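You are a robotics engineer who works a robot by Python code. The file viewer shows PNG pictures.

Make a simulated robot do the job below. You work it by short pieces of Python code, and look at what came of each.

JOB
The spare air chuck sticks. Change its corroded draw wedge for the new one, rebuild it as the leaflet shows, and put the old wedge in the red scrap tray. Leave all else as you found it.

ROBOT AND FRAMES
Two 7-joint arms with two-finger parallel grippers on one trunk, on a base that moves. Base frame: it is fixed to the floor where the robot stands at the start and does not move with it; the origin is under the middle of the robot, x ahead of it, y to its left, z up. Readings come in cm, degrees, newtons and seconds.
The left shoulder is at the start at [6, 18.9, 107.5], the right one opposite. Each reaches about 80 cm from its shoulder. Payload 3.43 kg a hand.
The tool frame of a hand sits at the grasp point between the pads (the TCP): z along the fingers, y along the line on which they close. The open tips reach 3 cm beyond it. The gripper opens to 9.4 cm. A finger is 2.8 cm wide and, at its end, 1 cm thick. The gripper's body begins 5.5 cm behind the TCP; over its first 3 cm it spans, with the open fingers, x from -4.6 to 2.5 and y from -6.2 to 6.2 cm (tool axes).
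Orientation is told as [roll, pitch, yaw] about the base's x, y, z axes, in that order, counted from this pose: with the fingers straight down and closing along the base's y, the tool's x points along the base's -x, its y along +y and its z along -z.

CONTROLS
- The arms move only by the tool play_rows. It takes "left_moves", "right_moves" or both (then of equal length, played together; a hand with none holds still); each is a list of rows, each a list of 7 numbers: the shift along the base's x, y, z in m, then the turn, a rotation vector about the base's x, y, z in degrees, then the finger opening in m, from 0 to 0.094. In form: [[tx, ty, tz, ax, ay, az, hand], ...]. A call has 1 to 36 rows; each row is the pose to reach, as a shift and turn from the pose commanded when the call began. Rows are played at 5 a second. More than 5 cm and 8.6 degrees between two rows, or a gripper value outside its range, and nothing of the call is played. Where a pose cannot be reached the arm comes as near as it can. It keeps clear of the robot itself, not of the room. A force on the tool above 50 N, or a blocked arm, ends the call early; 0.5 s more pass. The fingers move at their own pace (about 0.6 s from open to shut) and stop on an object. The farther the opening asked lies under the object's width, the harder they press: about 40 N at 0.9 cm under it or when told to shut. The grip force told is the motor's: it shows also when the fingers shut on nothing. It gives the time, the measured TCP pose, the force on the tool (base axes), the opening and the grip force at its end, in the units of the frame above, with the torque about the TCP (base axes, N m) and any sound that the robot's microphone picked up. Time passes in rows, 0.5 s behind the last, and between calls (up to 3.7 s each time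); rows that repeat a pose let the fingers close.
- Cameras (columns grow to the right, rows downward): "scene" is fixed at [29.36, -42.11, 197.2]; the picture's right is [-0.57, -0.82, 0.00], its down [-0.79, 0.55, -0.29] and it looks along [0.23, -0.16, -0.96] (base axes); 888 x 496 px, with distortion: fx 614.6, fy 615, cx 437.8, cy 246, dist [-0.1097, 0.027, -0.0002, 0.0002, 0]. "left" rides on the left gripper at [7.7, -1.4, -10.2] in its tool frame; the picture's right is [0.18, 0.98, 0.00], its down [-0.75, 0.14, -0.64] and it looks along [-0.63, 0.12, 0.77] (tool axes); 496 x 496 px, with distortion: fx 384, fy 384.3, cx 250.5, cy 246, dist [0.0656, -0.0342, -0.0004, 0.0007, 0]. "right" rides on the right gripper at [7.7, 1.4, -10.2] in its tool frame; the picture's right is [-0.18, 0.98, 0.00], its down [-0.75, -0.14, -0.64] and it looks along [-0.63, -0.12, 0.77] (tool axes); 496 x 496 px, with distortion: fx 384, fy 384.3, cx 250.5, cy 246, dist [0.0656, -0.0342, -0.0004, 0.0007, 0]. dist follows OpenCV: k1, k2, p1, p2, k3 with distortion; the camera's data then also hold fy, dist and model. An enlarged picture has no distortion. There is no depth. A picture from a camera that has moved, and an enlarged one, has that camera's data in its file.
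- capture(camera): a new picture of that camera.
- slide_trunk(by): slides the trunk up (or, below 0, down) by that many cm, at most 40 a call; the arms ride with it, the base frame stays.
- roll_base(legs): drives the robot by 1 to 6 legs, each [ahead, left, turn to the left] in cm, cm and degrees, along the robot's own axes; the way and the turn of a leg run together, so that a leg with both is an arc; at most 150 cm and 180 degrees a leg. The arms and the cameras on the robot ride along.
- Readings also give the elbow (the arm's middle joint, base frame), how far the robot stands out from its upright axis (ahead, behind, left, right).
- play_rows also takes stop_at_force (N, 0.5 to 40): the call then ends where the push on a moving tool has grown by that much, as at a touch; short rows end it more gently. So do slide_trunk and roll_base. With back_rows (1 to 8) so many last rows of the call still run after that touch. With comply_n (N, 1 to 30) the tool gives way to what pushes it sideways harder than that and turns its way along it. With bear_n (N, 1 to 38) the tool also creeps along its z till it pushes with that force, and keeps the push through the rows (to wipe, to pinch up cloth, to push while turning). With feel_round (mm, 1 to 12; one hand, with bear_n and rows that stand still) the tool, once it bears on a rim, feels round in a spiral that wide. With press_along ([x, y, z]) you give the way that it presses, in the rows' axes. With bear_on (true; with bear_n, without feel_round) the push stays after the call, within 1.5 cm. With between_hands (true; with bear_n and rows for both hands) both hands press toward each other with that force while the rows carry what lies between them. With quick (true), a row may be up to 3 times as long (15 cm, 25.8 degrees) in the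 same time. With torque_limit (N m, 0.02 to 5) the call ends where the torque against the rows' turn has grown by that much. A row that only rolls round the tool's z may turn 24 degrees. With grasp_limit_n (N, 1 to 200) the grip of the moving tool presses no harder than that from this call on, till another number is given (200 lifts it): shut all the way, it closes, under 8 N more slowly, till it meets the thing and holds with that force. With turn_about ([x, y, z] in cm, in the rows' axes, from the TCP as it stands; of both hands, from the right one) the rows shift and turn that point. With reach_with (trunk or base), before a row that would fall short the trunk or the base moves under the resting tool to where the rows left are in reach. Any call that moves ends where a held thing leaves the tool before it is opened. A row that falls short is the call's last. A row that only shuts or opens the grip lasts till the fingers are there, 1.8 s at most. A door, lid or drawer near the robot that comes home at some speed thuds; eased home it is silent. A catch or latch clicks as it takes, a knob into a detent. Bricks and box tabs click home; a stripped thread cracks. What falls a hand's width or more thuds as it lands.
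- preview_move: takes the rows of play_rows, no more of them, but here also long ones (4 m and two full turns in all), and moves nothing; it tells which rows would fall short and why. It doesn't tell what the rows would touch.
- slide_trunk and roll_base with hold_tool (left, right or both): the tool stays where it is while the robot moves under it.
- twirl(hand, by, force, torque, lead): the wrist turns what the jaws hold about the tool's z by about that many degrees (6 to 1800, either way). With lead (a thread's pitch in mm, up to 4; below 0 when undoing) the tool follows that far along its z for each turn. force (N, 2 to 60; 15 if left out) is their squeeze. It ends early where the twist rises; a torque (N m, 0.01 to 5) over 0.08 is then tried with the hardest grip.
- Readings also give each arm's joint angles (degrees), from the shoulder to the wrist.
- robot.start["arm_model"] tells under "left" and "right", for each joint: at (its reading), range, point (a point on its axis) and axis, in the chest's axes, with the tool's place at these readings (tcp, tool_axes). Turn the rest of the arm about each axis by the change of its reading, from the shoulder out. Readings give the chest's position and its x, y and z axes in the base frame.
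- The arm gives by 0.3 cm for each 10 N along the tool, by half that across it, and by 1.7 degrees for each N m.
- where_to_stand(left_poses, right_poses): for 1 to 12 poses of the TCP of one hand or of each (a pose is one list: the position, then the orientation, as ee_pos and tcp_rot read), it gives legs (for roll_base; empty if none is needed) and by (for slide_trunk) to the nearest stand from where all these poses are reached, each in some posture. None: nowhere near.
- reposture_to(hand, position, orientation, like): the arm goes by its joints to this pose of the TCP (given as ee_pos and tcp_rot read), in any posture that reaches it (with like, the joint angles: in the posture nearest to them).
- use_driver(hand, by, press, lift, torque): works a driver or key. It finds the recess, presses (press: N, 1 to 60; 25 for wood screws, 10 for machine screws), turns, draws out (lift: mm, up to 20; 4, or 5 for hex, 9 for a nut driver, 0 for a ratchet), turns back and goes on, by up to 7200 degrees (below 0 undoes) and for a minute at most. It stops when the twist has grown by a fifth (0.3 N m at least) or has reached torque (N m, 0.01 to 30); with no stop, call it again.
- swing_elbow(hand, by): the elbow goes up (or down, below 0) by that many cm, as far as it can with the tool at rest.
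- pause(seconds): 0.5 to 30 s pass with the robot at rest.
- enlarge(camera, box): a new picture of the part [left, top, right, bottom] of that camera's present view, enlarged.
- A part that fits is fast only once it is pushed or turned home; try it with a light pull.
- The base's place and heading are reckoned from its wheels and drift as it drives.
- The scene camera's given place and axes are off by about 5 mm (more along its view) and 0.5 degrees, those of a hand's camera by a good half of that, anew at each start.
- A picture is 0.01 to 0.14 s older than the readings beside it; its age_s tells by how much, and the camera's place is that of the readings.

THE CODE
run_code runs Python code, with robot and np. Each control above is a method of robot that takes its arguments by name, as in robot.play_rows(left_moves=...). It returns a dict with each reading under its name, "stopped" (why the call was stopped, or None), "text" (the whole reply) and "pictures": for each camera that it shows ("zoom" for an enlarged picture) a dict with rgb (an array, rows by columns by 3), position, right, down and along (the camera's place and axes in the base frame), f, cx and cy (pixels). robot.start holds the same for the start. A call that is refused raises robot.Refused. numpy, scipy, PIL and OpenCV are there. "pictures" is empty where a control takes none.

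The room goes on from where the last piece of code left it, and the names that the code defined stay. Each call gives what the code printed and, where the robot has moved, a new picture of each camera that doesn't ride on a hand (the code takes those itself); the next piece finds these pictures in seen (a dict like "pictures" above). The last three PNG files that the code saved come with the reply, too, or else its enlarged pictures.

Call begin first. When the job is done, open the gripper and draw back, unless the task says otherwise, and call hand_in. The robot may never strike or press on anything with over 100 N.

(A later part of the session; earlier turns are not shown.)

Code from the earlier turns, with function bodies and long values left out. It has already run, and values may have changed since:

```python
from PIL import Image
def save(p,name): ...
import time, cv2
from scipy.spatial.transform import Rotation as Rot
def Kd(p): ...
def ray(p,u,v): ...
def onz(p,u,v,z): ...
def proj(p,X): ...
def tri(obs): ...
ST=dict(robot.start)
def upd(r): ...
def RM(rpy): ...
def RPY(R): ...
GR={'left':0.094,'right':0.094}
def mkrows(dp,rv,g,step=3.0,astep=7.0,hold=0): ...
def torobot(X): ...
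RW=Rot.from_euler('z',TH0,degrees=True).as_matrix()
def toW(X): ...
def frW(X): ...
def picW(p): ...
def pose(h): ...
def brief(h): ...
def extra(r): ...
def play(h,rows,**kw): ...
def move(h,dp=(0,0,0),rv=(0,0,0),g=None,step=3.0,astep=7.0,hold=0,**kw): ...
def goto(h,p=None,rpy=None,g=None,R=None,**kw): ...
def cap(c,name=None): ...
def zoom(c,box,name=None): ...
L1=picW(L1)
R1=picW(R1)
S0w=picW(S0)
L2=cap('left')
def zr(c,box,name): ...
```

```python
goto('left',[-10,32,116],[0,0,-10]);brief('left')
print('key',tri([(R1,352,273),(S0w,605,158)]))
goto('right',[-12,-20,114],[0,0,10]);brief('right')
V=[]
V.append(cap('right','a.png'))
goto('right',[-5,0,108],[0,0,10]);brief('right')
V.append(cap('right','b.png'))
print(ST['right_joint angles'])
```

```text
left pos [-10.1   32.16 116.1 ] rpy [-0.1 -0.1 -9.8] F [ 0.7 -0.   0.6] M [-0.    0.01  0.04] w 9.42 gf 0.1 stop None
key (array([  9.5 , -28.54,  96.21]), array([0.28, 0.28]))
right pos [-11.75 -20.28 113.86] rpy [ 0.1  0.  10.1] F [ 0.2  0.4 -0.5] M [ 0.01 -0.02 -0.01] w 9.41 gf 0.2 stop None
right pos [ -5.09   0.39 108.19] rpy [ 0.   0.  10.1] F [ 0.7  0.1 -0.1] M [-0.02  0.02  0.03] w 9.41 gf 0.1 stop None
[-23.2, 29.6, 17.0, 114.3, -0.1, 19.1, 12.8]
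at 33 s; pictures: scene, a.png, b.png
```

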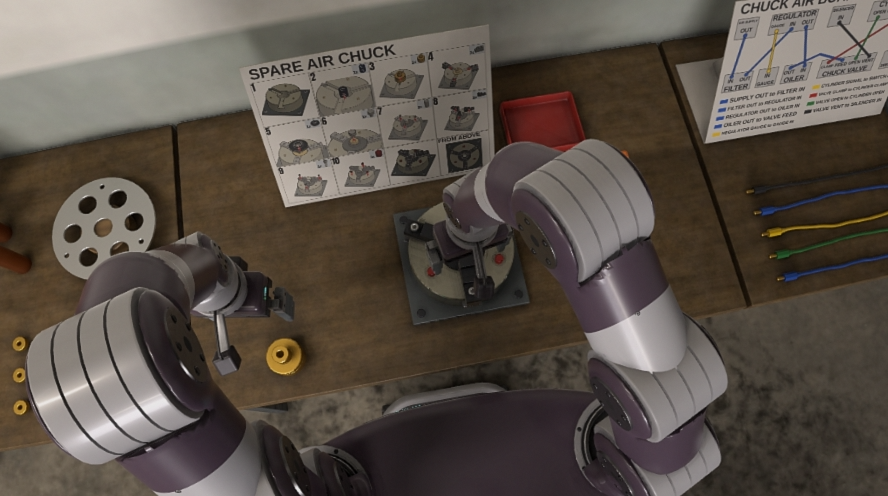

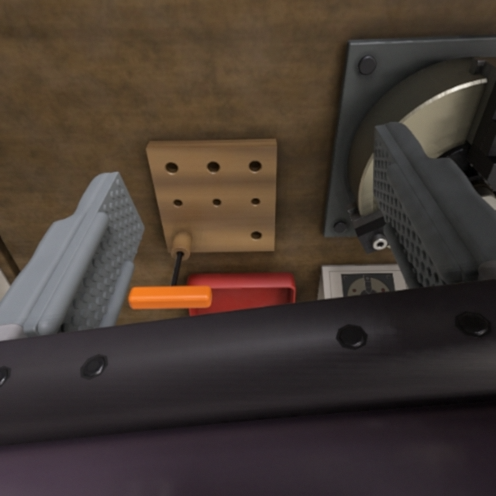

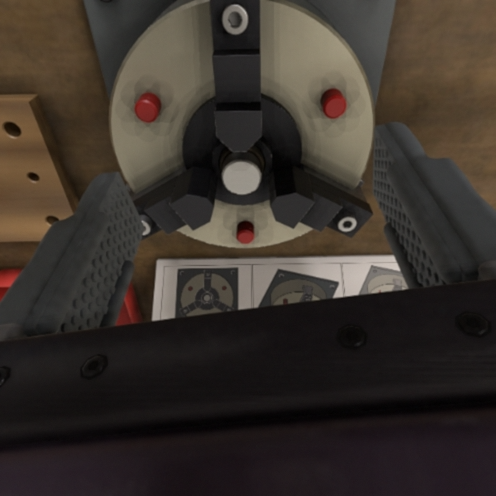

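```python
z1=zoom('right',[175,0,295,120],'a.png')
z2=zoom('right',[170,105,320,255],'b.png')
goto('right',[-11,0,101],[0,-20,10]);brief('right')
V.append(cap('right','c.png'))
```

```text
>> right hand out of reach, approached as far as the arm can: row 4 (row 4: joint 2, 3 at its end (1 is at the shoulder); short by 0.9 cm and 2.0 degrees)
right pos [-10.68   0.09 101.59] rpy [  0.  -17.9   9.9] F [-0.4  0.9  0.4] M [ 0.02 -0.01  0.  ] w 9.41 gf 0.0 stop None
at 34 s; pictures: scene, a.png, b.png, c.png
```

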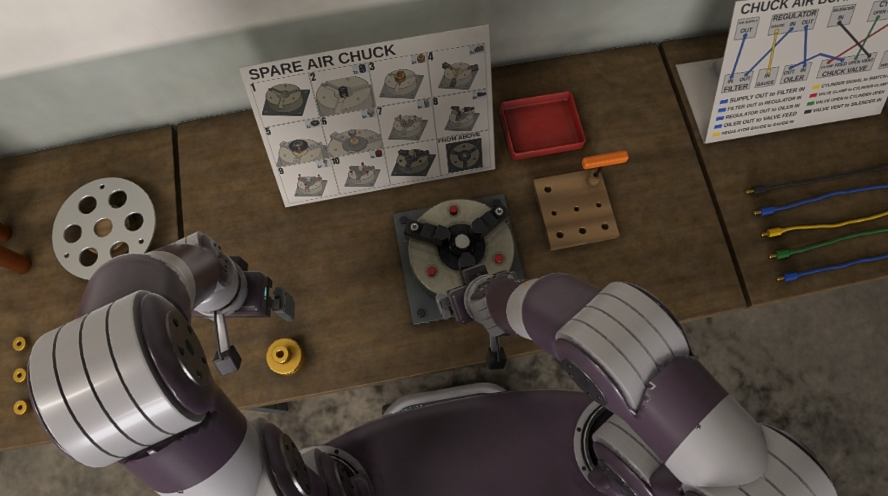

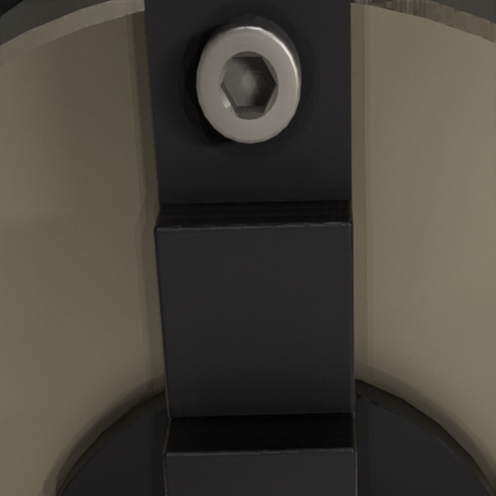

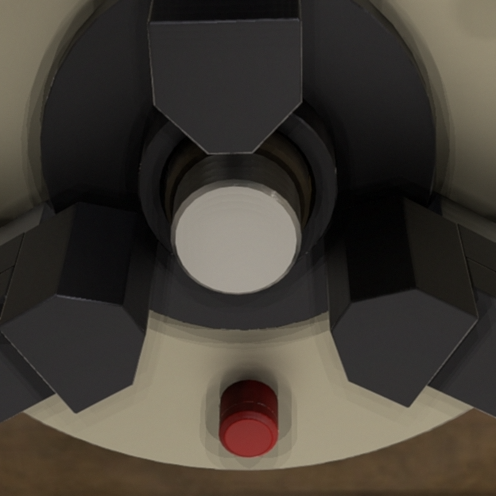

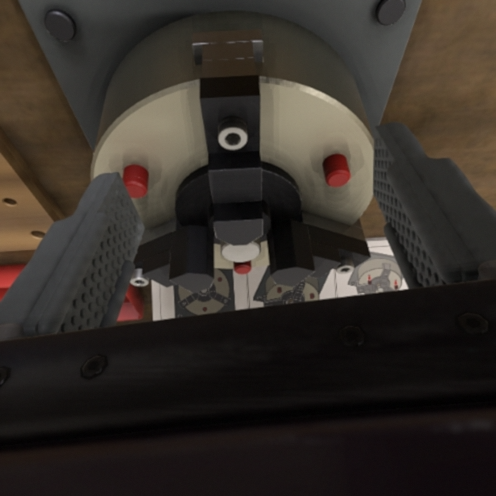

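```python
print('plug',tri([(V[1],241,178),(V[2],240,252),(L1,276,93)]))
print('sA',tri([(V[1],234,19),(V[2],233,139)]))
print('sL',tri([(V[1],347,225),(V[2],345,270),(L1,345,134)]))
print('sR',tri([(V[0],381,244),(V[2],140,280),(L1,205,135)]))
print('capL',tri([(V[1],335,107),(V[2],338,177),(L1,338,47)]))
print('jawtop',tri([(V[1],238,148),(V[2],240,244)]))
print('hole',tri([(V[0],256,166),(V[1],12,129),(L1,109,73)]))
print({k:v for k,v in V[2].items() if k!='rgb'}); print(pose('right'))
print({k:v for k,v in z1.items() if k!='rgb'})
```

```text
plug (array([-0.35, -0.47, 96.1 ]), array([0.04, 0.07, 0.1 ]))
sA (array([-9.18, -0.61, 95.54]), array([0.03, 0.03]))
sL (array([ 4.25,  7.3 , 95.31]), array([0.05, 0.04, 0.06]))
sR (array([ 4.2 , -7.93, 95.29]), array([0.1 , 0.1 , 0.12]))
capL (array([-3.75,  5.66, 93.22]), array([0.04, 0.06, 0.08]))
jawtop (array([-2.93, -0.55, 97.13]), array([0.04, 0.04]))
hole (array([  0.35, -19.85,  86.72]), array([0.14, 0.1 , 0.16]))
{'position': array([-21.24,  -0.49, 108.85]), 'right': array([0.01, 1.  , 0.06]), 'down': array([ 0.53, -0.05,  0.84]), 'along': array([ 0.85,  0.03, -0.53]), 'f': 384.0, 'cx': 250.5, 'cy': 246.0, 'fy': 384.3, 'dist': array([ 0.07, -0.03, -0.  ,  0.  ,  0.  ]), 'model': 'radial', 'age_s': 0.041}
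(array([-10.68,   0.09, 101.59]), array([[-0.94, -0.17,  0.3 ],
       [-0.16,  0.99,  0.05],
       [-0.31,  0.  , -0.95]]))
{'position': array([-13.14,   0.27, 118.34]), 'right': array([ 0.01,  1.  , -0.  ]), 'down': array([ 0.77, -0.01,  0.64]), 'along': array([ 0.64, -0.01, -0.77]), 'f': 1600.3, 'cx': 312.0, 'cy': 1009.5, 'age_s': 0.04}
at 34 s; pictures: none, as the robot has not moved
```

```python
print('leaf',tri([(S0w,431,57),(L2,202,272)]),tri([(S0w,372,70),(L2,292,281)]))
from scipy.ndimage import map_coordinates, gaussian_filter
from scipy.optimize import minimize, least_squares
FE={'plug':[-0.35,-0.47,96.1],'sA':[-9.18,-0.61,95.4],'sL':[4.25,7.3,95.4],'sR':[4.2,-7.93,95.4]}
def zoomat(c,p,X,half=1.5,name=None):
    uv=proj(p,X); d=(np.array(X)-p['position'])@p['along']; hp=max(41,half/d*p['f'])
    if not(12<uv[0]<484 and 12<uv[1]<484): return None
    x0=np.clip(uv[0]-hp,0,496-2*hp);y0=np.clip(uv[1]-hp,0,496-2*hp)
    return zoom(c,[x0,y0,x0+2*hp,y0+2*hp],name)
CV=[]
def calview(h):
    p=cap(h); d={'pose':pose(h),'full':p,'z':{}}
    for n,X in FE.items():
        z=zoomat(h,p,X)
        if z is not None: d['z'][n]=z
    return d
def yawto(h,p,yaw,**kw):
    # upright hand; turn through the short or the long way as the numbers say
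    p0,R=pose(h); y0=RPY(R)[2]
    y0=YAW[h]+((y0-YAW[h]+180)%360-180)
    n=int(np.ceil(abs(yaw-y0)/150)) or 1
    for i in range(n):
        r=goto(h,p0+(np.array(p)-p0)*(i+1)/n,[0,0,y0+(yaw-y0)*(i+1)/n],**kw)
    YAW[h]=yaw; return r
YAW={'left':-10,'right':10}
goto('right',[-8,0,107],[0,0,10])
for yaw,back,z in [(10,6,107),(-50,5,106),(-110,4,107),(-20,3,112),(70,6,107),(130,4,106),(175,3,108),(95,1,110)]:
    a=np.radians(yaw-10)
    yawto('right',[-0.3-back*np.cos(a),-0.5-back*np.sin(a),z],yaw); robot.pause(seconds=0.5); upd(robot.pause(seconds=0.5)); brief('right')
    CV.append(calview('right'))
def mosaic(ims,cols,size,name):
    rows=(len(ims)+cols-1)//cols; M=Image.new('RGB',(cols*size,rows*size))
    for i,im in enumerate(ims): M.paste(Image.fromarray(im).resize((size,size),Image.LANCZOS),((i%cols)*size,(i//cols)*size))
    M.save(name)
mosaic([d['full']['rgb'] for d in CV],4,330,'a.png')
```

```text
leaf (array([ 27.5 ,   0.01, 108.82]), array([0.18, 0.18])) (array([ 27.11,   9.86, 108.7 ]), array([0.43, 0.43]))
  >> right hand out of reach, approached as far as the arm can: row 3 (row 3: the arm can't take that pose from this posture; short by 1.6 cm and 5.0 degrees)
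right pos [ -6.32  -0.55 107.  ] rpy [-0.1 -0.4  9.7] F [ 0.2 -0.  -0.7] M [-0.03  0.03  0.01] w 9.41 gf 0.1 stop None
right pos [ -2.53   3.77 105.86] rpy [  0.1   0.3 -49.7] F [ 0.8 -0.3 -0.9] M [-0.02 -0.03  0.01] w 9.41 gf 0.0 stop None
right pos [  1.73   2.96 107.14] rpy [   0.    0. -110.] F [ 0.2  0.4 -0.1] M [-0.   -0.04  0.02] w 9.41 gf 0.1 stop None
right pos [ -2.95   1.02 111.83] rpy [  0.    0.  -20.3] F [-0.8  0.8 -0.1] M [-0.   -0.02  0.  ] w 9.41 gf 0.0 stop None
right pos [ -3.5   -5.62 107.13] rpy [ 0.1  0.  70.4] F [ 0.8 -0.1  0.1] M [ 0.03 -0.02  0.  ] w 9.41 gf 0.1 stop None
right pos [  2.09  -4.19 105.92] rpy [  0.    0.  129.8] F [ 0.2 -0.5 -0.5] M [-0.03 -0.03 -0.01] w 9.41 gf 0.2 stop None
right pos [  2.19  -1.15 108.08] rpy [ -0.3  -0.2 175. ] F [-0.4  0.1 -1. ] M [-0.02 -0.02  0.02] w 9.41 gf 0.1 stop None
right pos [ -0.14  -1.56 110.06] rpy [ 0.1  0.  95.1] F [0.3 0.5 0.1] M [-0.01  0.03 -0.01] w 9.41 gf 0.1 stop None
at 63 s; pictures: scene, a.png
```

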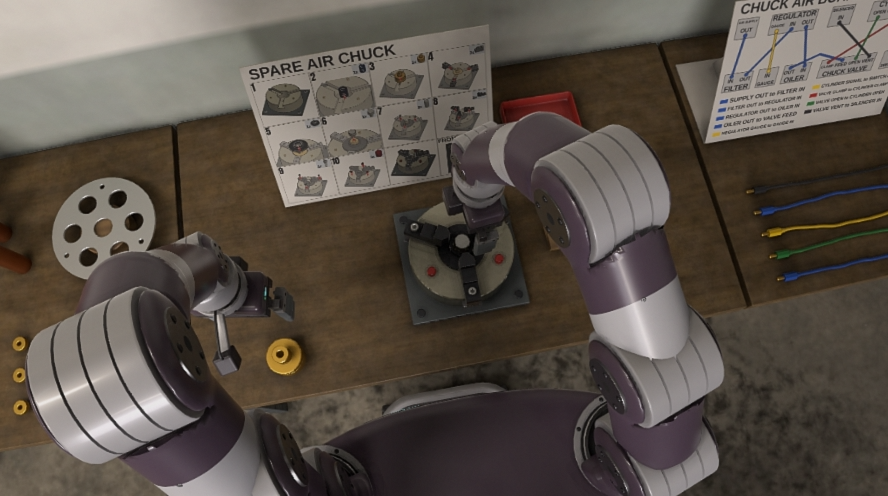

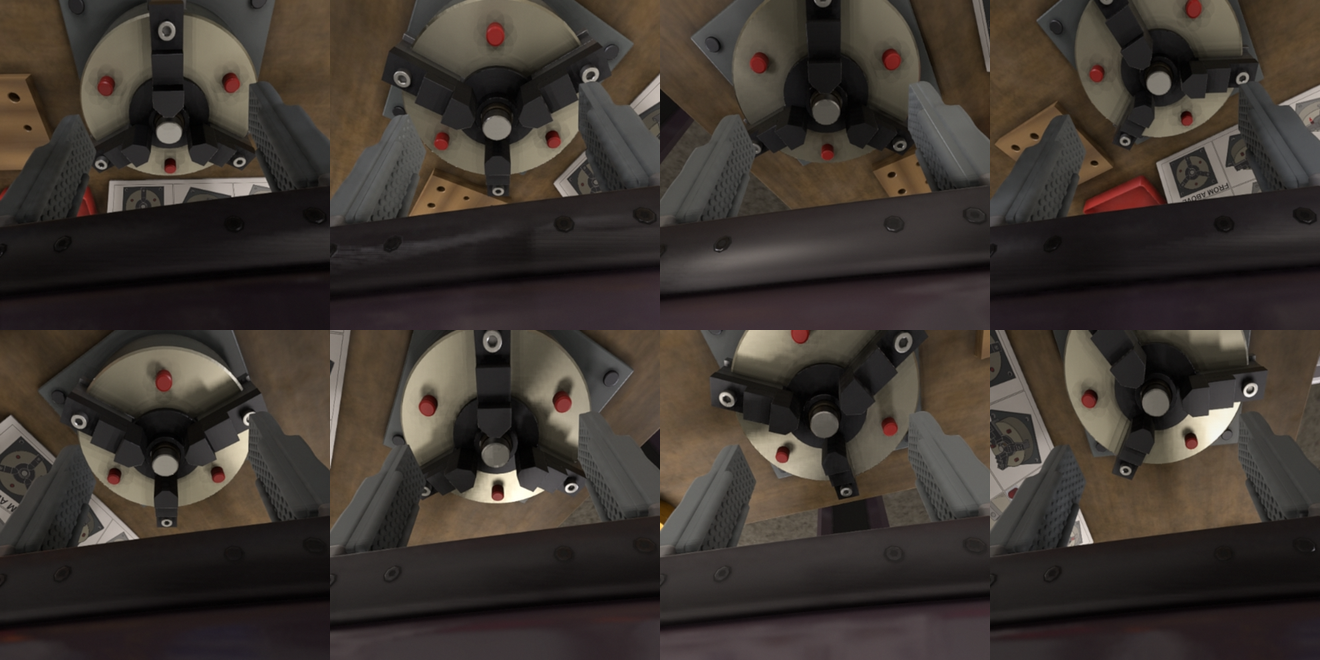

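```python
def rect(p,X,half=1.2,n=240):
    # top-down picture: up = +u, left = +v
    s=(np.arange(n)-(n-1)/2)*2*half/n
    U,Vv=np.meshgrid(-s,-s,indexing='ij')
    P=np.stack([X[0]+U,X[1]+Vv,np.full_like(U,X[2])],-1).reshape(-1,3)
    D=P-p['position'];C=np.stack([D@p['right'],D@p['down'],D@p['along']],1)
    x=C[:,0]/C[:,2];y=C[:,1]/C[:,2]
    K,d=Kd(p);r2=x*x+y*y;k=1+d[0]*r2+d[1]*r2*r2
    xd=x*k+2*d[2]*x*y+d[3]*(r2+2*x*x);yd=y*k+d[2]*(r2+2*y*y)+2*d[3]*x*y
    return cv2.remap(p['rgb'],(K[0,0]*xd+K[0,2]).reshape(n,n).astype('f4'),(K[1,1]*yd+K[1,2]).reshape(n,n).astype('f4'),cv2.INTER_LINEAR)
ims=[]
for d in CV:
    for n,X in FE.items():
        ims.append(rect(d['z'][n],X,1.4) if n in d['z'] else np.zeros((240,240,3),'u1'))
mosaic(ims,8,170,'a.png')
```

```text
at 63 s; pictures: a.png
```

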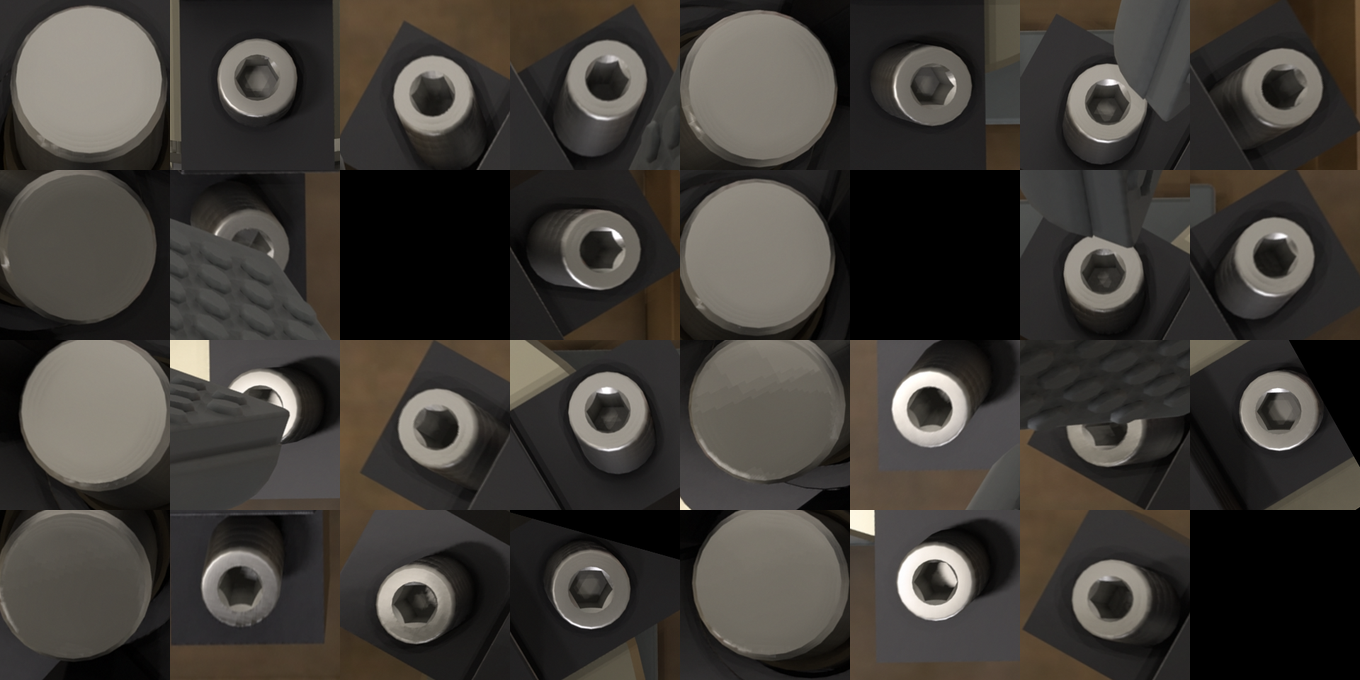

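```python
def gray(im): return im.astype(float).mean(2)
def fitc(p,X,r,pol=-1,search=0.35,half=None,fixr=False,arc=None,band=0.07,show=None,chan=None):
    """fit a level circle at height X[2]; pol -1: bright inside, +1: dark inside, 0: either"""
    half=half or r+search+0.25; n=int(min(600,max(200,half*2/0.012))); s=2*half/n
    im=rect(p,X,half,n); g=gaussian_filter(np.log(15+(gray(im) if chan is None else chan(im.astype(float)))),1.5)
    gy,gx=np.gradient(g)
    th=np.radians(np.arange(0,360,4.0))
    if arc is not None:
        # arc: (direction deg in W, half width)
        aw=np.degrees(np.arctan2(-np.cos(th),-np.sin(th)))
        th=th[np.abs((aw-arc[0]+180)%360-180)<=arc[1]]
    cs,sn=np.cos(th),np.sin(th); c0=(n-1)/2
    def G(cx,cy,rr):
        x=cx[...,None]+rr*cs;y=cy[...,None]+rr*sn
        v=map_coordinates(gx,[y,x],order=1)*cs+map_coordinates(gy,[y,x],order=1)*sn
        return np.abs(v) if pol==0 else v*pol
    k=np.arange(-search/s,search/s+1,1.5); CX,CY=np.meshgrid(c0+k,c0+k)
    best=None
    for rr in ([r] if fixr else r*np.array([.94,.96,.98,1,1.02,1.04,1.06])):
        sc=np.clip(G(CX,CY,rr/s),-0.02,0.04).mean(-1); i=np.unravel_index(sc.argmax(),sc.shape)
        if best is None or sc[i]>best[0]: best=(sc[i],CX[i],CY[i],rr/s)
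    sc,cx,cy,rr=best
    ds=np.arange(-band/s,band/s,0.5)
    vals=np.array([G(np.array(cx),np.array(cy),rr+d) for d in ds]); j=vals.argmax(0); w=vals.max(0)
    ex=cx+(rr+ds[j])*cs;ey=cy+(rr+ds[j])*sn; ok=w>0.25*np.median(w)
    f=lambda q:(np.hypot(ex-q[0],ey-q[1])-(rr if fixr else q[2]))[ok]
    q=least_squares(f,[cx,cy,rr],loss='cauchy',f_scale=0.012/s).x
    rr=rr if fixr else q[2]
    out=np.array([X[0]-(q[1]-c0)*s,X[1]-(q[0]-c0)*s,X[2]])
    im=im.copy(); 
    for t in np.radians(np.arange(0,360,10)): cv2.circle(im,(int(round(q[0]+rr*np.cos(t))),int(round(q[1]+rr*np.sin(t)))),max(1,n//200),(0,255,0),-1)
    cv2.circle(im,(int(round(q[0])),int(round(q[1]))),max(1,n//150),(255,0,0),-1)
    return out,rr*s,im,sc
skip={(1,'sL'),(2,'sA'),(4,'sA'),(5,'sL')}
OBS=[];ims=[]
for i,d in enumerate(CV):
    for n,X in FE.items():
        if n not in d['z'] or (i,n) in skip: ims.append(np.zeros((9,9,3),'u1')); continue
        z=d['z'][n]; far=np.degrees(np.arctan2(*(np.array(X)-z['position'])[1::-1]))
        if n=='plug': c,r_,im,sc=fitc(z,X,1.2,-1,arc=(far,100),fixr=True)
        else: c,r_,im,sc=fitc(z,X,0.635,-1,arc=(far,100),fixr=True)
        ims.append(im);OBS.append((i,n,z,proj(z,c),c))
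mosaic(ims,8,170,'a.png')
```

```text
at 63 s; pictures: a.png
```

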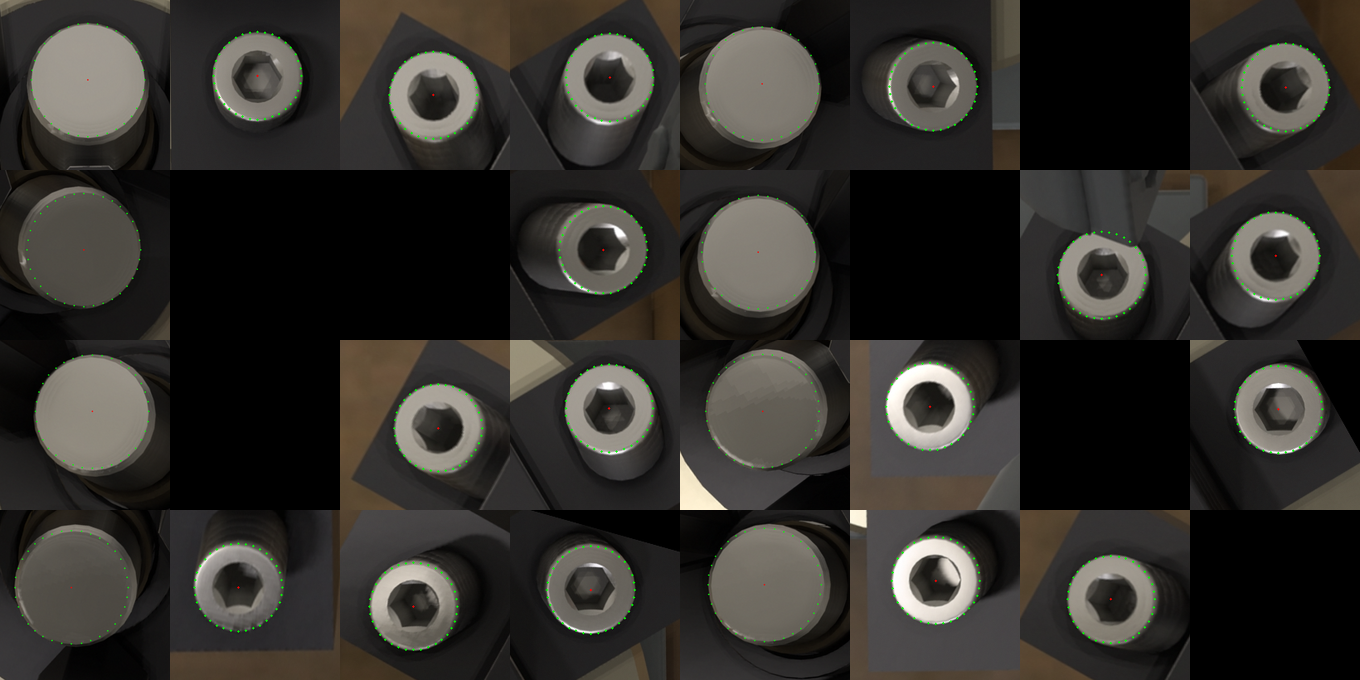

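```python
def adj(p,q):
    Rc=np.stack([p['right'],p['down'],p['along']],1)
    o=dict(p);o['position']=p['position']+Rc@q[:3]
    R2=Rc@Rot.from_rotvec(q[3:6],degrees=True).as_matrix()
    o['right'],o['down'],o['along']=R2.T
    return o
def pert(p,tcp,e):
    o=dict(p);Rr=Rot.from_rotvec(e[3:6],degrees=True).as_matrix()
    o['position']=tcp+Rr@(p['position']-tcp)+e[:3]
    for k in('right','down','along'): o[k]=Rr@p[k]
    return o
def bundle(OBS,CV,FE,sp=0.07,sr=0.12,so=0.025):
    names=list(FE);nv=len(CV)
    def f(x):
        q=x[:6];F=x[6:6+3*len(names)].reshape(-1,3);E=x[6+3*len(names):].reshape(nv,6);res=[]
        for i,n,z,uv,_ in OBS:
            pp=pert(adj(z,q),CV[i]['pose'][0],E[i]);X=F[names.index(n)]
            dist=(X-pp['position'])@pp['along']
            res+=list((proj(pp,X)-uv)*dist/pp['f']/(so*(2 if n=='plug' else 1)))
        res+=list(q[:3]/0.25)+list(q[3:]/0.3)+list((E[:,:3]/sp).ravel())+list((E[:,3:]/sr).ravel())
        return np.array(res)
    x0=np.r_[np.zeros(6),np.array([FE[n] for n in names]).ravel(),np.zeros(6*nv)]
    s=least_squares(f,x0,loss='soft_l1',f_scale=2)
    cov=np.linalg.inv(s.jac.T@s.jac);sd=np.sqrt(np.diag(cov))
    return s.x[:6],dict(zip(names,s.x[6:6+3*len(names)].reshape(-1,3))),s.x[6+3*len(names):].reshape(nv,6),s.fun[:2*len(OBS)],sd
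q,F,E,res,sd=bundle(OBS,CV,FE)
np.set_printoptions(precision=3)
print(q,sd[:18]);print(F);print(E);print(res.std())
c=(F['sA']+F['sL']+F['sR'])/3
for n in('sA','sL','sR'): d=F[n]-c;print(n,np.hypot(*d[:2]),np.degrees(np.arctan2(d[1],d[0])))
print(c)
np.set_printoptions(precision=2)
```

```text
[ 0.087  0.035  0.024 -0.125  0.061 -0.068] [0.092 0.192 0.212 0.156 0.221 0.242 0.035 0.036 0.347 0.096 0.053 0.352 0.071 0.09  0.355 0.072 0.091 0.352]
{'plug': array([-0.19 , -0.402, 96.21 ]), 'sA': array([-9.007, -0.554, 95.545]), 'sL': array([ 4.061,  7.263, 95.546]), 'sR': array([ 4.288, -7.966, 95.582])}
[[-0.013  0.005 -0.001 -0.014  0.008  0.041]
 [ 0.034 -0.001 -0.008  0.007 -0.016  0.031]
 [-0.039  0.066 -0.028  0.032  0.017 -0.041]
 [ 0.008 -0.095  0.022 -0.058 -0.02  -0.051]
 [-0.043  0.053  0.03   0.036  0.02   0.023]
 [-0.016  0.008  0.018  0.008  0.015 -0.017]
 [ 0.06  -0.063 -0.024 -0.027 -0.042  0.028]
 [ 0.013  0.014 -0.009  0.008  0.002 -0.003]]
0.3432645240851837
sA 8.788754208187875 -179.11927409159097
sL 8.793679194753018 60.873601401303375
sR 8.79027102055207 -59.15063806443497
[-0.219 -0.419 95.558]
at 63 s; pictures: none, as the robot has not moved
```

```python
QC={'right':q.copy(),'left':np.zeros(6)}
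def cap(c,name=None):
    p=picW(robot.capture(camera=c)['pictures'][c])
    if c in QC: p=adj(p,QC[c])
    if name: save(p,name)
    return p
def zoom(c,box,name=None):
    p=picW(robot.enlarge(camera=c,box=[int(round(x)) for x in box])['pictures']['zoom'])
    if c in QC: p=adj(p,QC[c])
    if name: save(p,name)
    return p
def rest(t=0.5): return upd(robot.pause(seconds=t))
C0=np.array([-0.21,-0.41]); ANG={'A':180.87,'L':60.87,'R':-59.13}
RV=[]
yawto('right',[0,-12,110],60)
for p_,yaw in [([6,-32,108],90),([-4,-25,104],10),([3,-18,106],-70)]:
    yawto('right',np.r_[p_[:2],109],yaw); yawto('right',p_,yaw); rest(); brief('right')
    p=cap('right'); zk=zoomat('right',p,[8.5,-28.5,94],7); zr_=zoomat('right',p,[3.5,-23.5,87],8)
    RV.append((p,zk,zr_))
    move('right',[0,0,109-p_[2]])
mosaic([x['rgb'] if x is not None else np.zeros((9,9,3),'u1') for t in RV for x in t],3,496,'a.png')
```

```text
right pos [  5.92 -31.91 108.05] rpy [ 0.1 -0.  89.9] F [0.1 0.2 0.2] M [-0.02 -0.02  0.02] w 9.41 gf 0.0 stop None
right pos [ -4.3  -25.11 103.8 ] rpy [0.2 0.  9.7] F [-0.   1.  -0.3] M [-0.01 -0.01  0.02] w 9.41 gf 0.1 stop None
right pos [  3.2  -17.91 105.98] rpy [  0.1   0.2 -70.1] F [ 0.2 -0.1 -0.1] M [-0.04  0.01  0.01] w 9.41 gf 0.0 stop None
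at 80 s; pictures: scene, a.png
```

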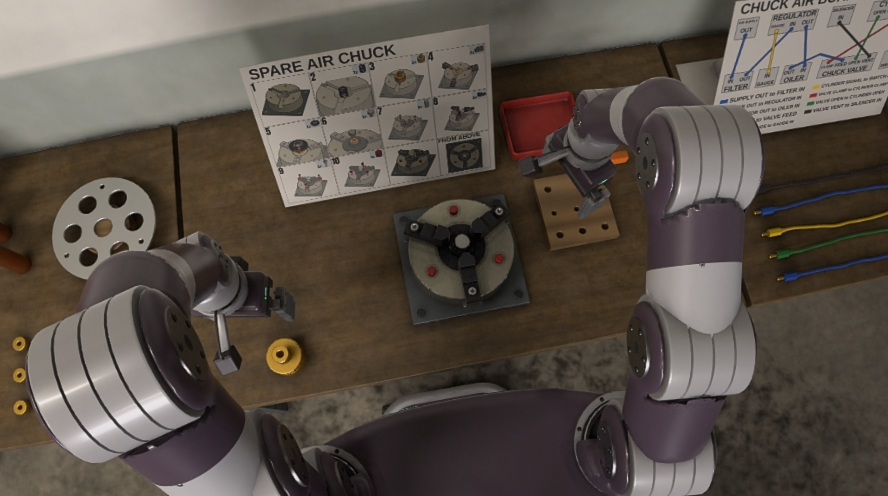

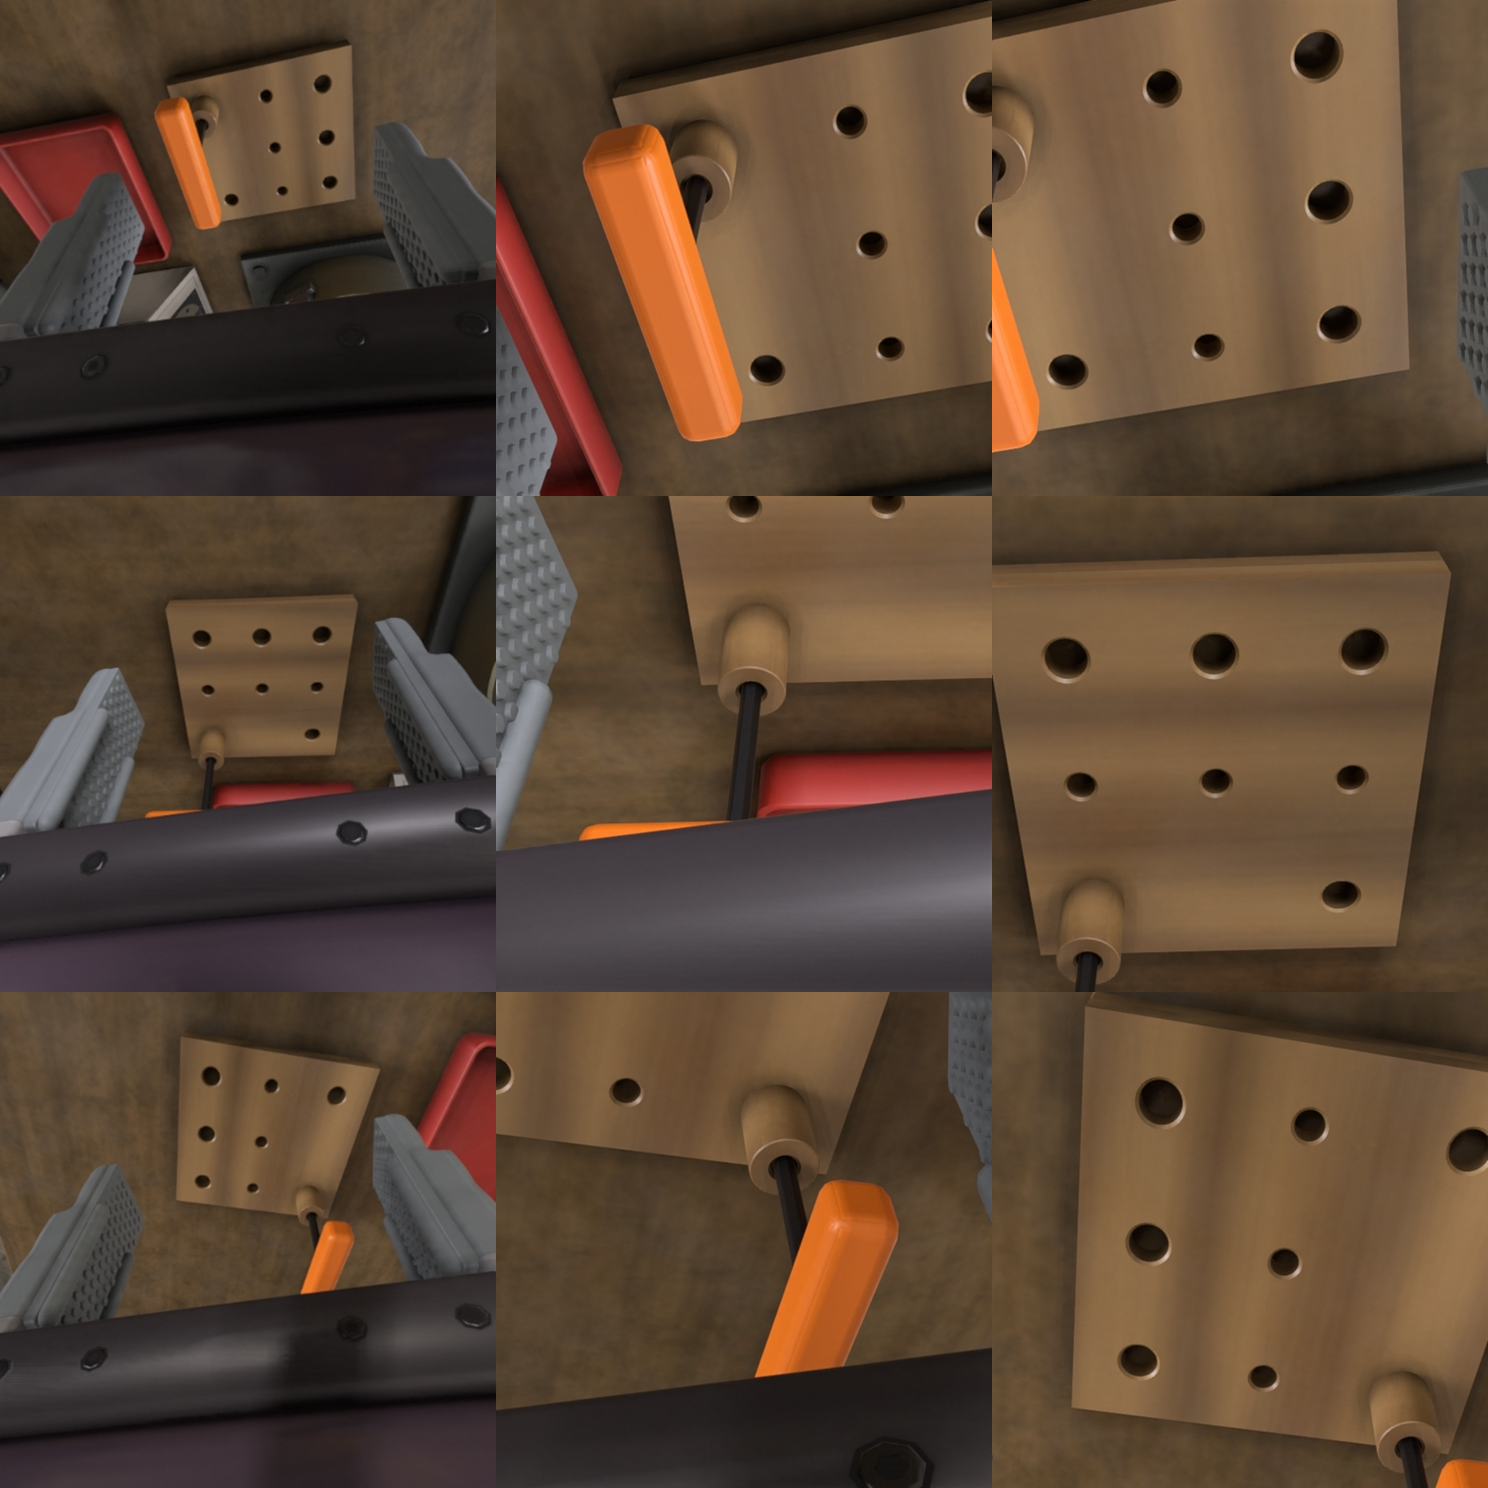

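```python
a,b,c=RV[0][2],RV[1][2],RV[2][2]
H={}
for n,pa,pb,pc in [('P1',(1339,324),(1363,651),(1162,1102)),('P2',(1329,202),(1214,655),(1148,1244)),('P3',(1317,55),(1066,660),(1138,1362)),
                   ('S1',(1208,347),(1352,778),(1310,1126)),('S2',(1186,228),(1216,782),(1284,1263)),('S3',(1162,88),(1080,786),(1263,1378)),('PL',(1068,371),(1341,895),(1470,1150))]:
    X,e=tri([(a,pa[0]-992,pa[1]),(b,pb[0]-992,pb[1]-496),(c,pc[0]-992,pc[1]-992)]);H[n]=X;print(n,X,e)
k0,k1,k2=RV[0][1],RV[1][1],RV[2][1]
print('sleeve',tri([(k0,698-496,190),(k1,752-496,690-496),(k2,784-496,1166-992)]))
print('corner',tri([(a,1409-992,369),(b,1451-992,573-496),(c,1086-992,1007-992)]))
V0=adj(V[0],QC['right'])
print('handle end L',tri([(k0,708-496,436),(k2,858-496,1228-992),(V0,210,302)]))
print('handle end R',tri([(k0,612-496,166),(V0,132,303)]))
ims=[]
for p in (k0,k2,V0):
    ims.append(rect(p,[8.7,-28.5,97.6],5,400))
mosaic(ims,3,400,'a.png')
```

```text
P1 [  0.59 -19.85  86.69] [0.04 0.01 0.04]
P2 [  0.62 -24.36  86.74] [0.01 0.01 0.01]
P3 [  0.7  -28.88  86.73] [0.03 0.04 0.01]
S1 [  5.07 -19.78  86.72] [0.02 0.03 0.03]
S2 [  5.14 -24.29  86.71] [0.02 0.02 0.02]
S3 [  5.2  -28.81  86.74] [0.   0.01 0.  ]
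PL [ 10.04 -19.7   86.71] [0.03 0.02 0.02]
sleeve (array([ 10.17, -28.69,  89.9 ]), array([0.02, 0.01, 0.03]))
corner (array([ -1.75, -17.6 ,  86.75]), array([0.02, 0.02, 0.03]))
handle end L (array([ 10.07, -24.69,  97.51]), array([0.14, 0.17, 0.17]))
handle end R (array([ 10.37, -32.55,  97.29]), array([0.09, 0.09]))
at 80 s; pictures: a.png
```

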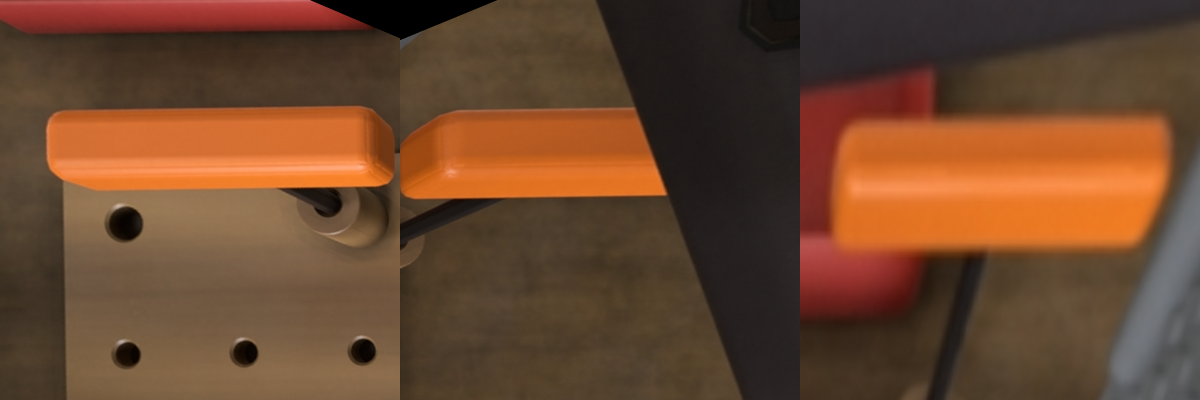

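```python
yawto('right',[-1,-22,104],0,g=0.0)
goto('right',[0,-22,91.5],[0,0,0]); rest(); brief('right')
r=move('right',[0,0,-3],step=0.1,stop_at_force=2.5); brief('right'); print(r['text'])
p=cap('right','a.png'); zoom('right',[190,100,310,220],'b.png')
move('right',[0,0,2]); brief('right')
```

```text
right pos [ -0.2  -21.96  91.69] rpy [ 0.1  0.  -0.1] F [-0.   1.3  0.4] M [-0.01 -0.    0.02] w 0.01 gf 29.2 stop None
  >> stopped in row 21 (right hand): the force on the tool changed by as much as was asked; the commanded pose now lies on the row's line, as far along as the tool got
right pos [ -0.19 -21.94  89.79] rpy [ 0.1  0.  -0.1] F [-0.2 -0.4 -0.2] M [ 0.02 -0.    0.02] w 0.01 gf 28.9 stop stopped in row 21 (right hand): the force on the tool changed by as much as was asked; the commanded pose now lies on the row's line, as far along as the tool got
clock: 89.3
left_ee_pos: [57.3, -30.54, 116.17]
left_tcp_rot: [0.0, 0.0, -33.8]
left_force: [0.0, 0.7, 0.6]
left_moment: [-0.02, -0.03, -0.02]
left_grip_width: 9.42
left_grip_force: 0.1
left_joint angles: [16.0, 16.5, 1.4, 138.0, 0.3, 23.9, -25.6]
left_elbow: [43.19, -28.11, 160.11]
right_ee_pos: [44.4, -83.96, 89.79]
right_tcp_rot: [0.1, 0.0, -24.1]
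right_force: [-0.3, -0.3, -0.2]
right_moment: [0.02, -0.01, 0.02]
right_grip_width: 0.01
right_grip_force: 28.9
right_joint angles: [13.5, 61.8, 21.1, 89.1, 0.1, 8.0, -13.8]
right_elbow: [38.74, -79.6, 136.72]
right joints allow a turn about the tool's z of: [190.0, -150.0]
trunk travel left (down, up): [-87.9, 11.1]
robot x, y, heading: [17.21, -41.13, -24.3]
stands out: [47.1, 25.9, 32.6, 32.5]
chest position: [17.36, -41.26, 130.71]
chest axes: [[0.9102, -0.4141, -0.0017], [0.4141, 0.9102, 0.0002], [0.0015, -0.0009, 1.0]]
stopped in row 21 (right hand): the force on the tool changed by as much as was asked; the commanded pose now lies on the row's line, as far along as the tool got
right pos [ -0.1  -21.77  91.85] rpy [ 0.  -0.1 -0.2] F [0.3 0.  0.6] M [-0.01  0.01 -0.04] w 0.01 gf 29.8 stop None
at 90 s; pictures: scene, a.png, b.png
```

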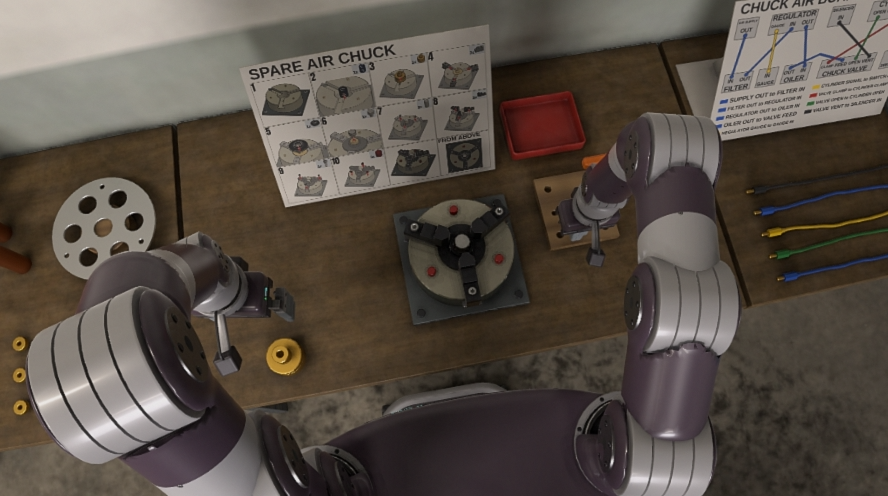

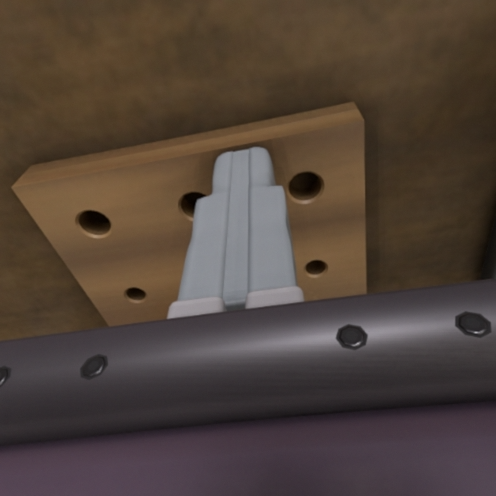

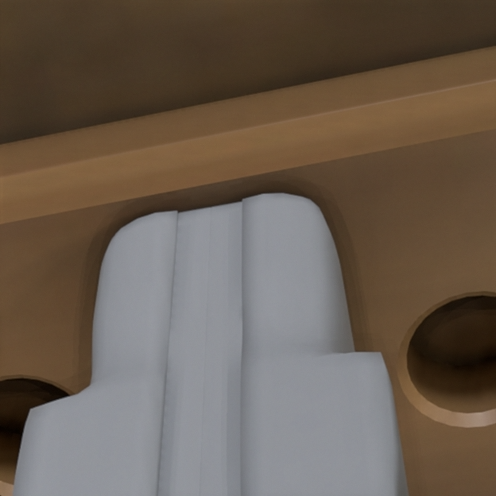

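```python
def err(h,p,R):
    p0,Rc=pose(h); return np.array(p,float)-p0,Rot.from_matrix(R@Rc.T).as_rotvec(degrees=True)
def fine(h,p,rpy=None,R=None,tol=0.05,atol=0.25,n=4,**kw):
    R=RM(rpy) if R is None else R
    for i in range(n):
        dp,rv=err(h,p,R)
        if np.abs(dp).max()<tol and np.abs(rv).max()<atol: break
        k=1.0 if np.abs(dp).max()>0.3 or np.abs(rv).max()>1 else 0.8
        r=move(h,dp*k,rv*k,hold=1,**kw)
        if r['stopped']: break
    return err(h,p,R)
KEY=np.array([10.17,-28.69])
goto('right',[0,-22,105],[0,0,0],g=0.045)
yawto('right',[*KEY,104],90.8)
print(fine('right',[*KEY,102],[0,0,90.8])); brief('right')
p=cap('right','a.png'); z=zoomat('right',p,[*KEY,97],6,'b.png')
Image.fromarray(rect(z,[*KEY,97.5],5,500)).save('c.png')
```

```text
(array([ 0.04,  0.07, -0.02]), array([ 0.1, -0.1,  0. ]))
right pos [ 10.13 -28.76 102.02] rpy [ 0.1  0.1 90.8] F [-0.2 -0.2  0.4] M [ 0.04 -0.01 -0.02] w 4.52 gf 0.1 stop None
at 98 s; pictures: scene, a.png, b.png, c.png
```

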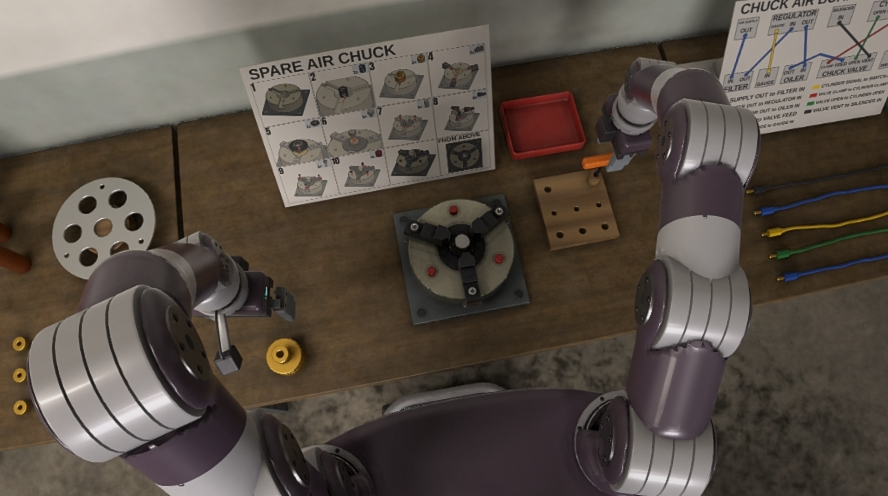

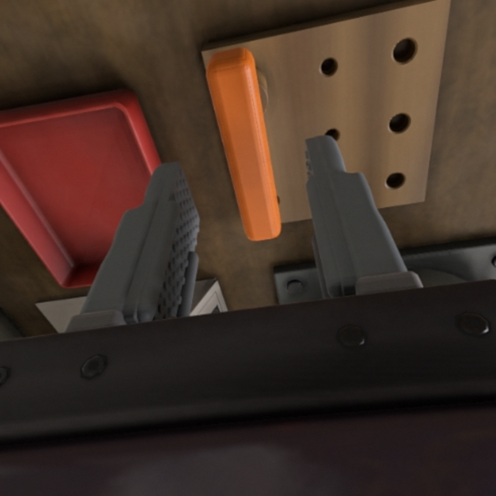

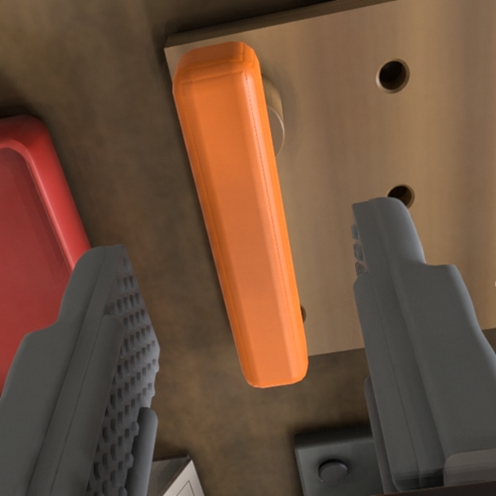

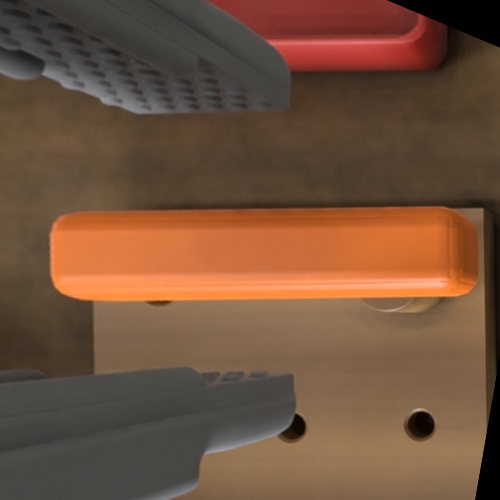

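```python
goto('right',[*KEY,97.1],[0,0,90.8],step=1.5,stop_at_force=6); print(fine('right',[*KEY,97.1],[0,0,90.8])); brief('right')
KEYPOSE=pose('right')
move('right',g=0.022,hold=1); move('right',g=0.0,hold=4); brief('right')
cap('right','a.png')
move('right',[0,0,8],step=1.0,stop_at_force=12); brief('right')
move('right',[0,0,5]); brief('right')
p=cap('right','b.png')
```

```text
(array([-0.02, -0.07,  0.04]), array([ 0.2,  0.3, -0. ]))
right pos [ 10.19 -28.62  97.06] rpy [-0.3  0.2 90.8] F [ 0.9  0.1 -0.8] M [-0.01  0.01  0.03] w 4.52 gf 0.0 stop None
  >> stopped in row 2 (right hand): the held thing left the tool; the commanded pose is now the measured one
right pos [ 10.21 -28.71  97.22] rpy [ 0.   0.  90.8] F [0.2 0.4 0.7] M [ 0.03 -0.02  0.  ] w 2.14 gf 39.3 stop None
right pos [ 10.24 -28.75 105.26] rpy [ 0.   0.  90.8] F [ 0.   0.  -0.9] M [-0.02 -0.02 -0.01] w 2.14 gf 39.3 stop None
right pos [ 10.32 -28.62 109.88] rpy [ 0.   0.  90.8] F [ 0.9  0.4 -0.5] M [-0.03 -0.03 -0.03] w 2.14 gf 38.9 stop None
at 109 s; pictures: scene, a.png, b.png
```

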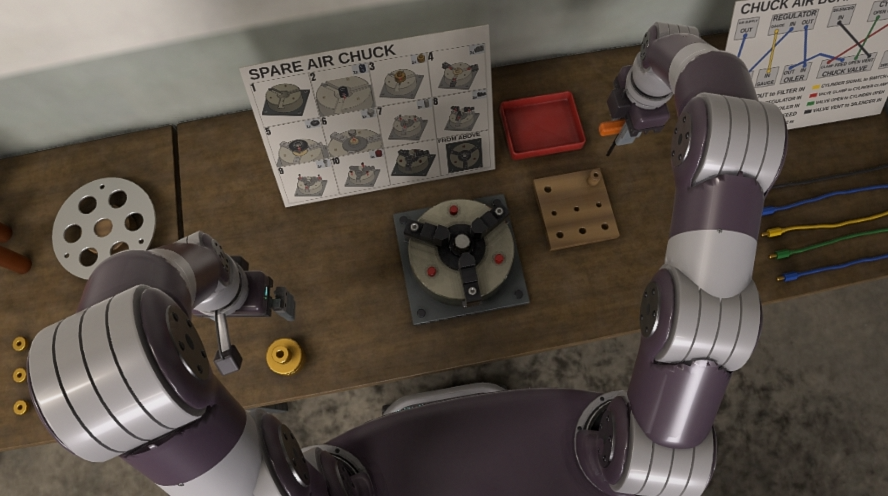

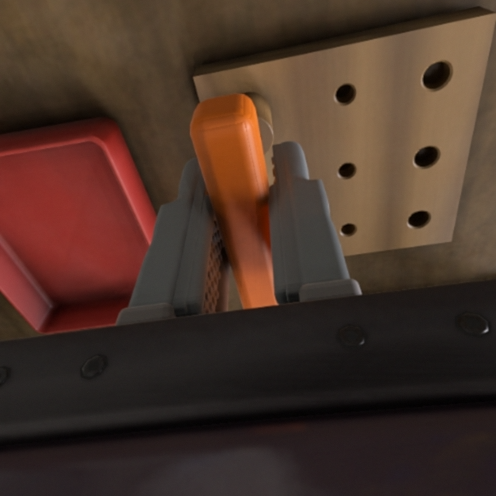

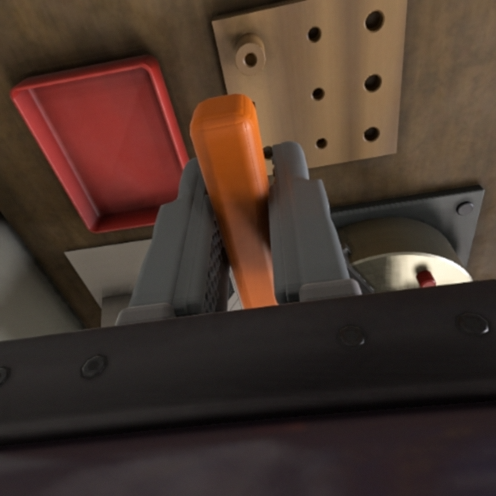

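```python
CAMT={}
for h,s in(('left',-1),('right',1)):
    p=picW(robot.capture(camera=h)['pictures'][h]); t,R=pose(h)
    CAMT[h]=(R.T@(p['position']-t),R.T@np.stack([p['right'],p['down'],p['along']],1))
print(CAMT)
def lookpose(h,campos,target,row=120,roll=0):
    d=np.array(target,float)-campos;d/=np.linalg.norm(d)
    rt=np.cross([0,0,1],d);rt/=np.linalg.norm(rt)   # picture upside down
    dn=np.cross(d,rt)
    Rc=np.stack([rt,dn,d],1)@Rot.from_euler('z',roll,degrees=True).as_matrix()
    Rc=Rc@Rot.from_euler('x',np.arctan((row-246)/384)).as_matrix()
    R=Rc@CAMT[h][1].T; U,_,Vt=np.linalg.svd(R);R=U@Vt
    return np.array(campos,float)-R@CAMT[h][0],R
def prev(h,p,R,g=None):
    dp,rv=err(h,p,R);rows=mkrows(dp,rv,GR[h] if g is None else g)
    rr=[[float(x) for x in list(RW@np.array(row[:3]))+list(RW@np.array(row[3:6]))+[row[6]]] for row in rows]
    print(robot.preview_move(**{h+'_moves':rr})['text'])
pL,RL=lookpose('left',[-4,38,107],[-2,0,97]);print(pL,RPY(RL))
prev('left',pL,RL)
```

```text
{'left': (array([ 7.9 , -1.44, -9.97]), array([[ 0.18, -0.75, -0.63],
       [ 0.98,  0.14,  0.12],
       [ 0.  , -0.64,  0.77]])), 'right': (array([  7.81,   1.42, -10.23]), array([[-0.18, -0.75, -0.63],
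       [ 0.98, -0.14, -0.12],
       [-0.  , -0.64,  0.77]]))}
[ -3.35  25.22 107.5 ] [  13.93  -52.09 -104.36]
left hand would fall short: row 15 (row 15: joint 6, 7 at its end (1 is at the shoulder); short by 0.8 cm and 8.0 degrees; another posture of the arm reaches the last pose; with reach_with the robot looks for a place from which the rows are in reach)
at 109 s; pictures: scene
```

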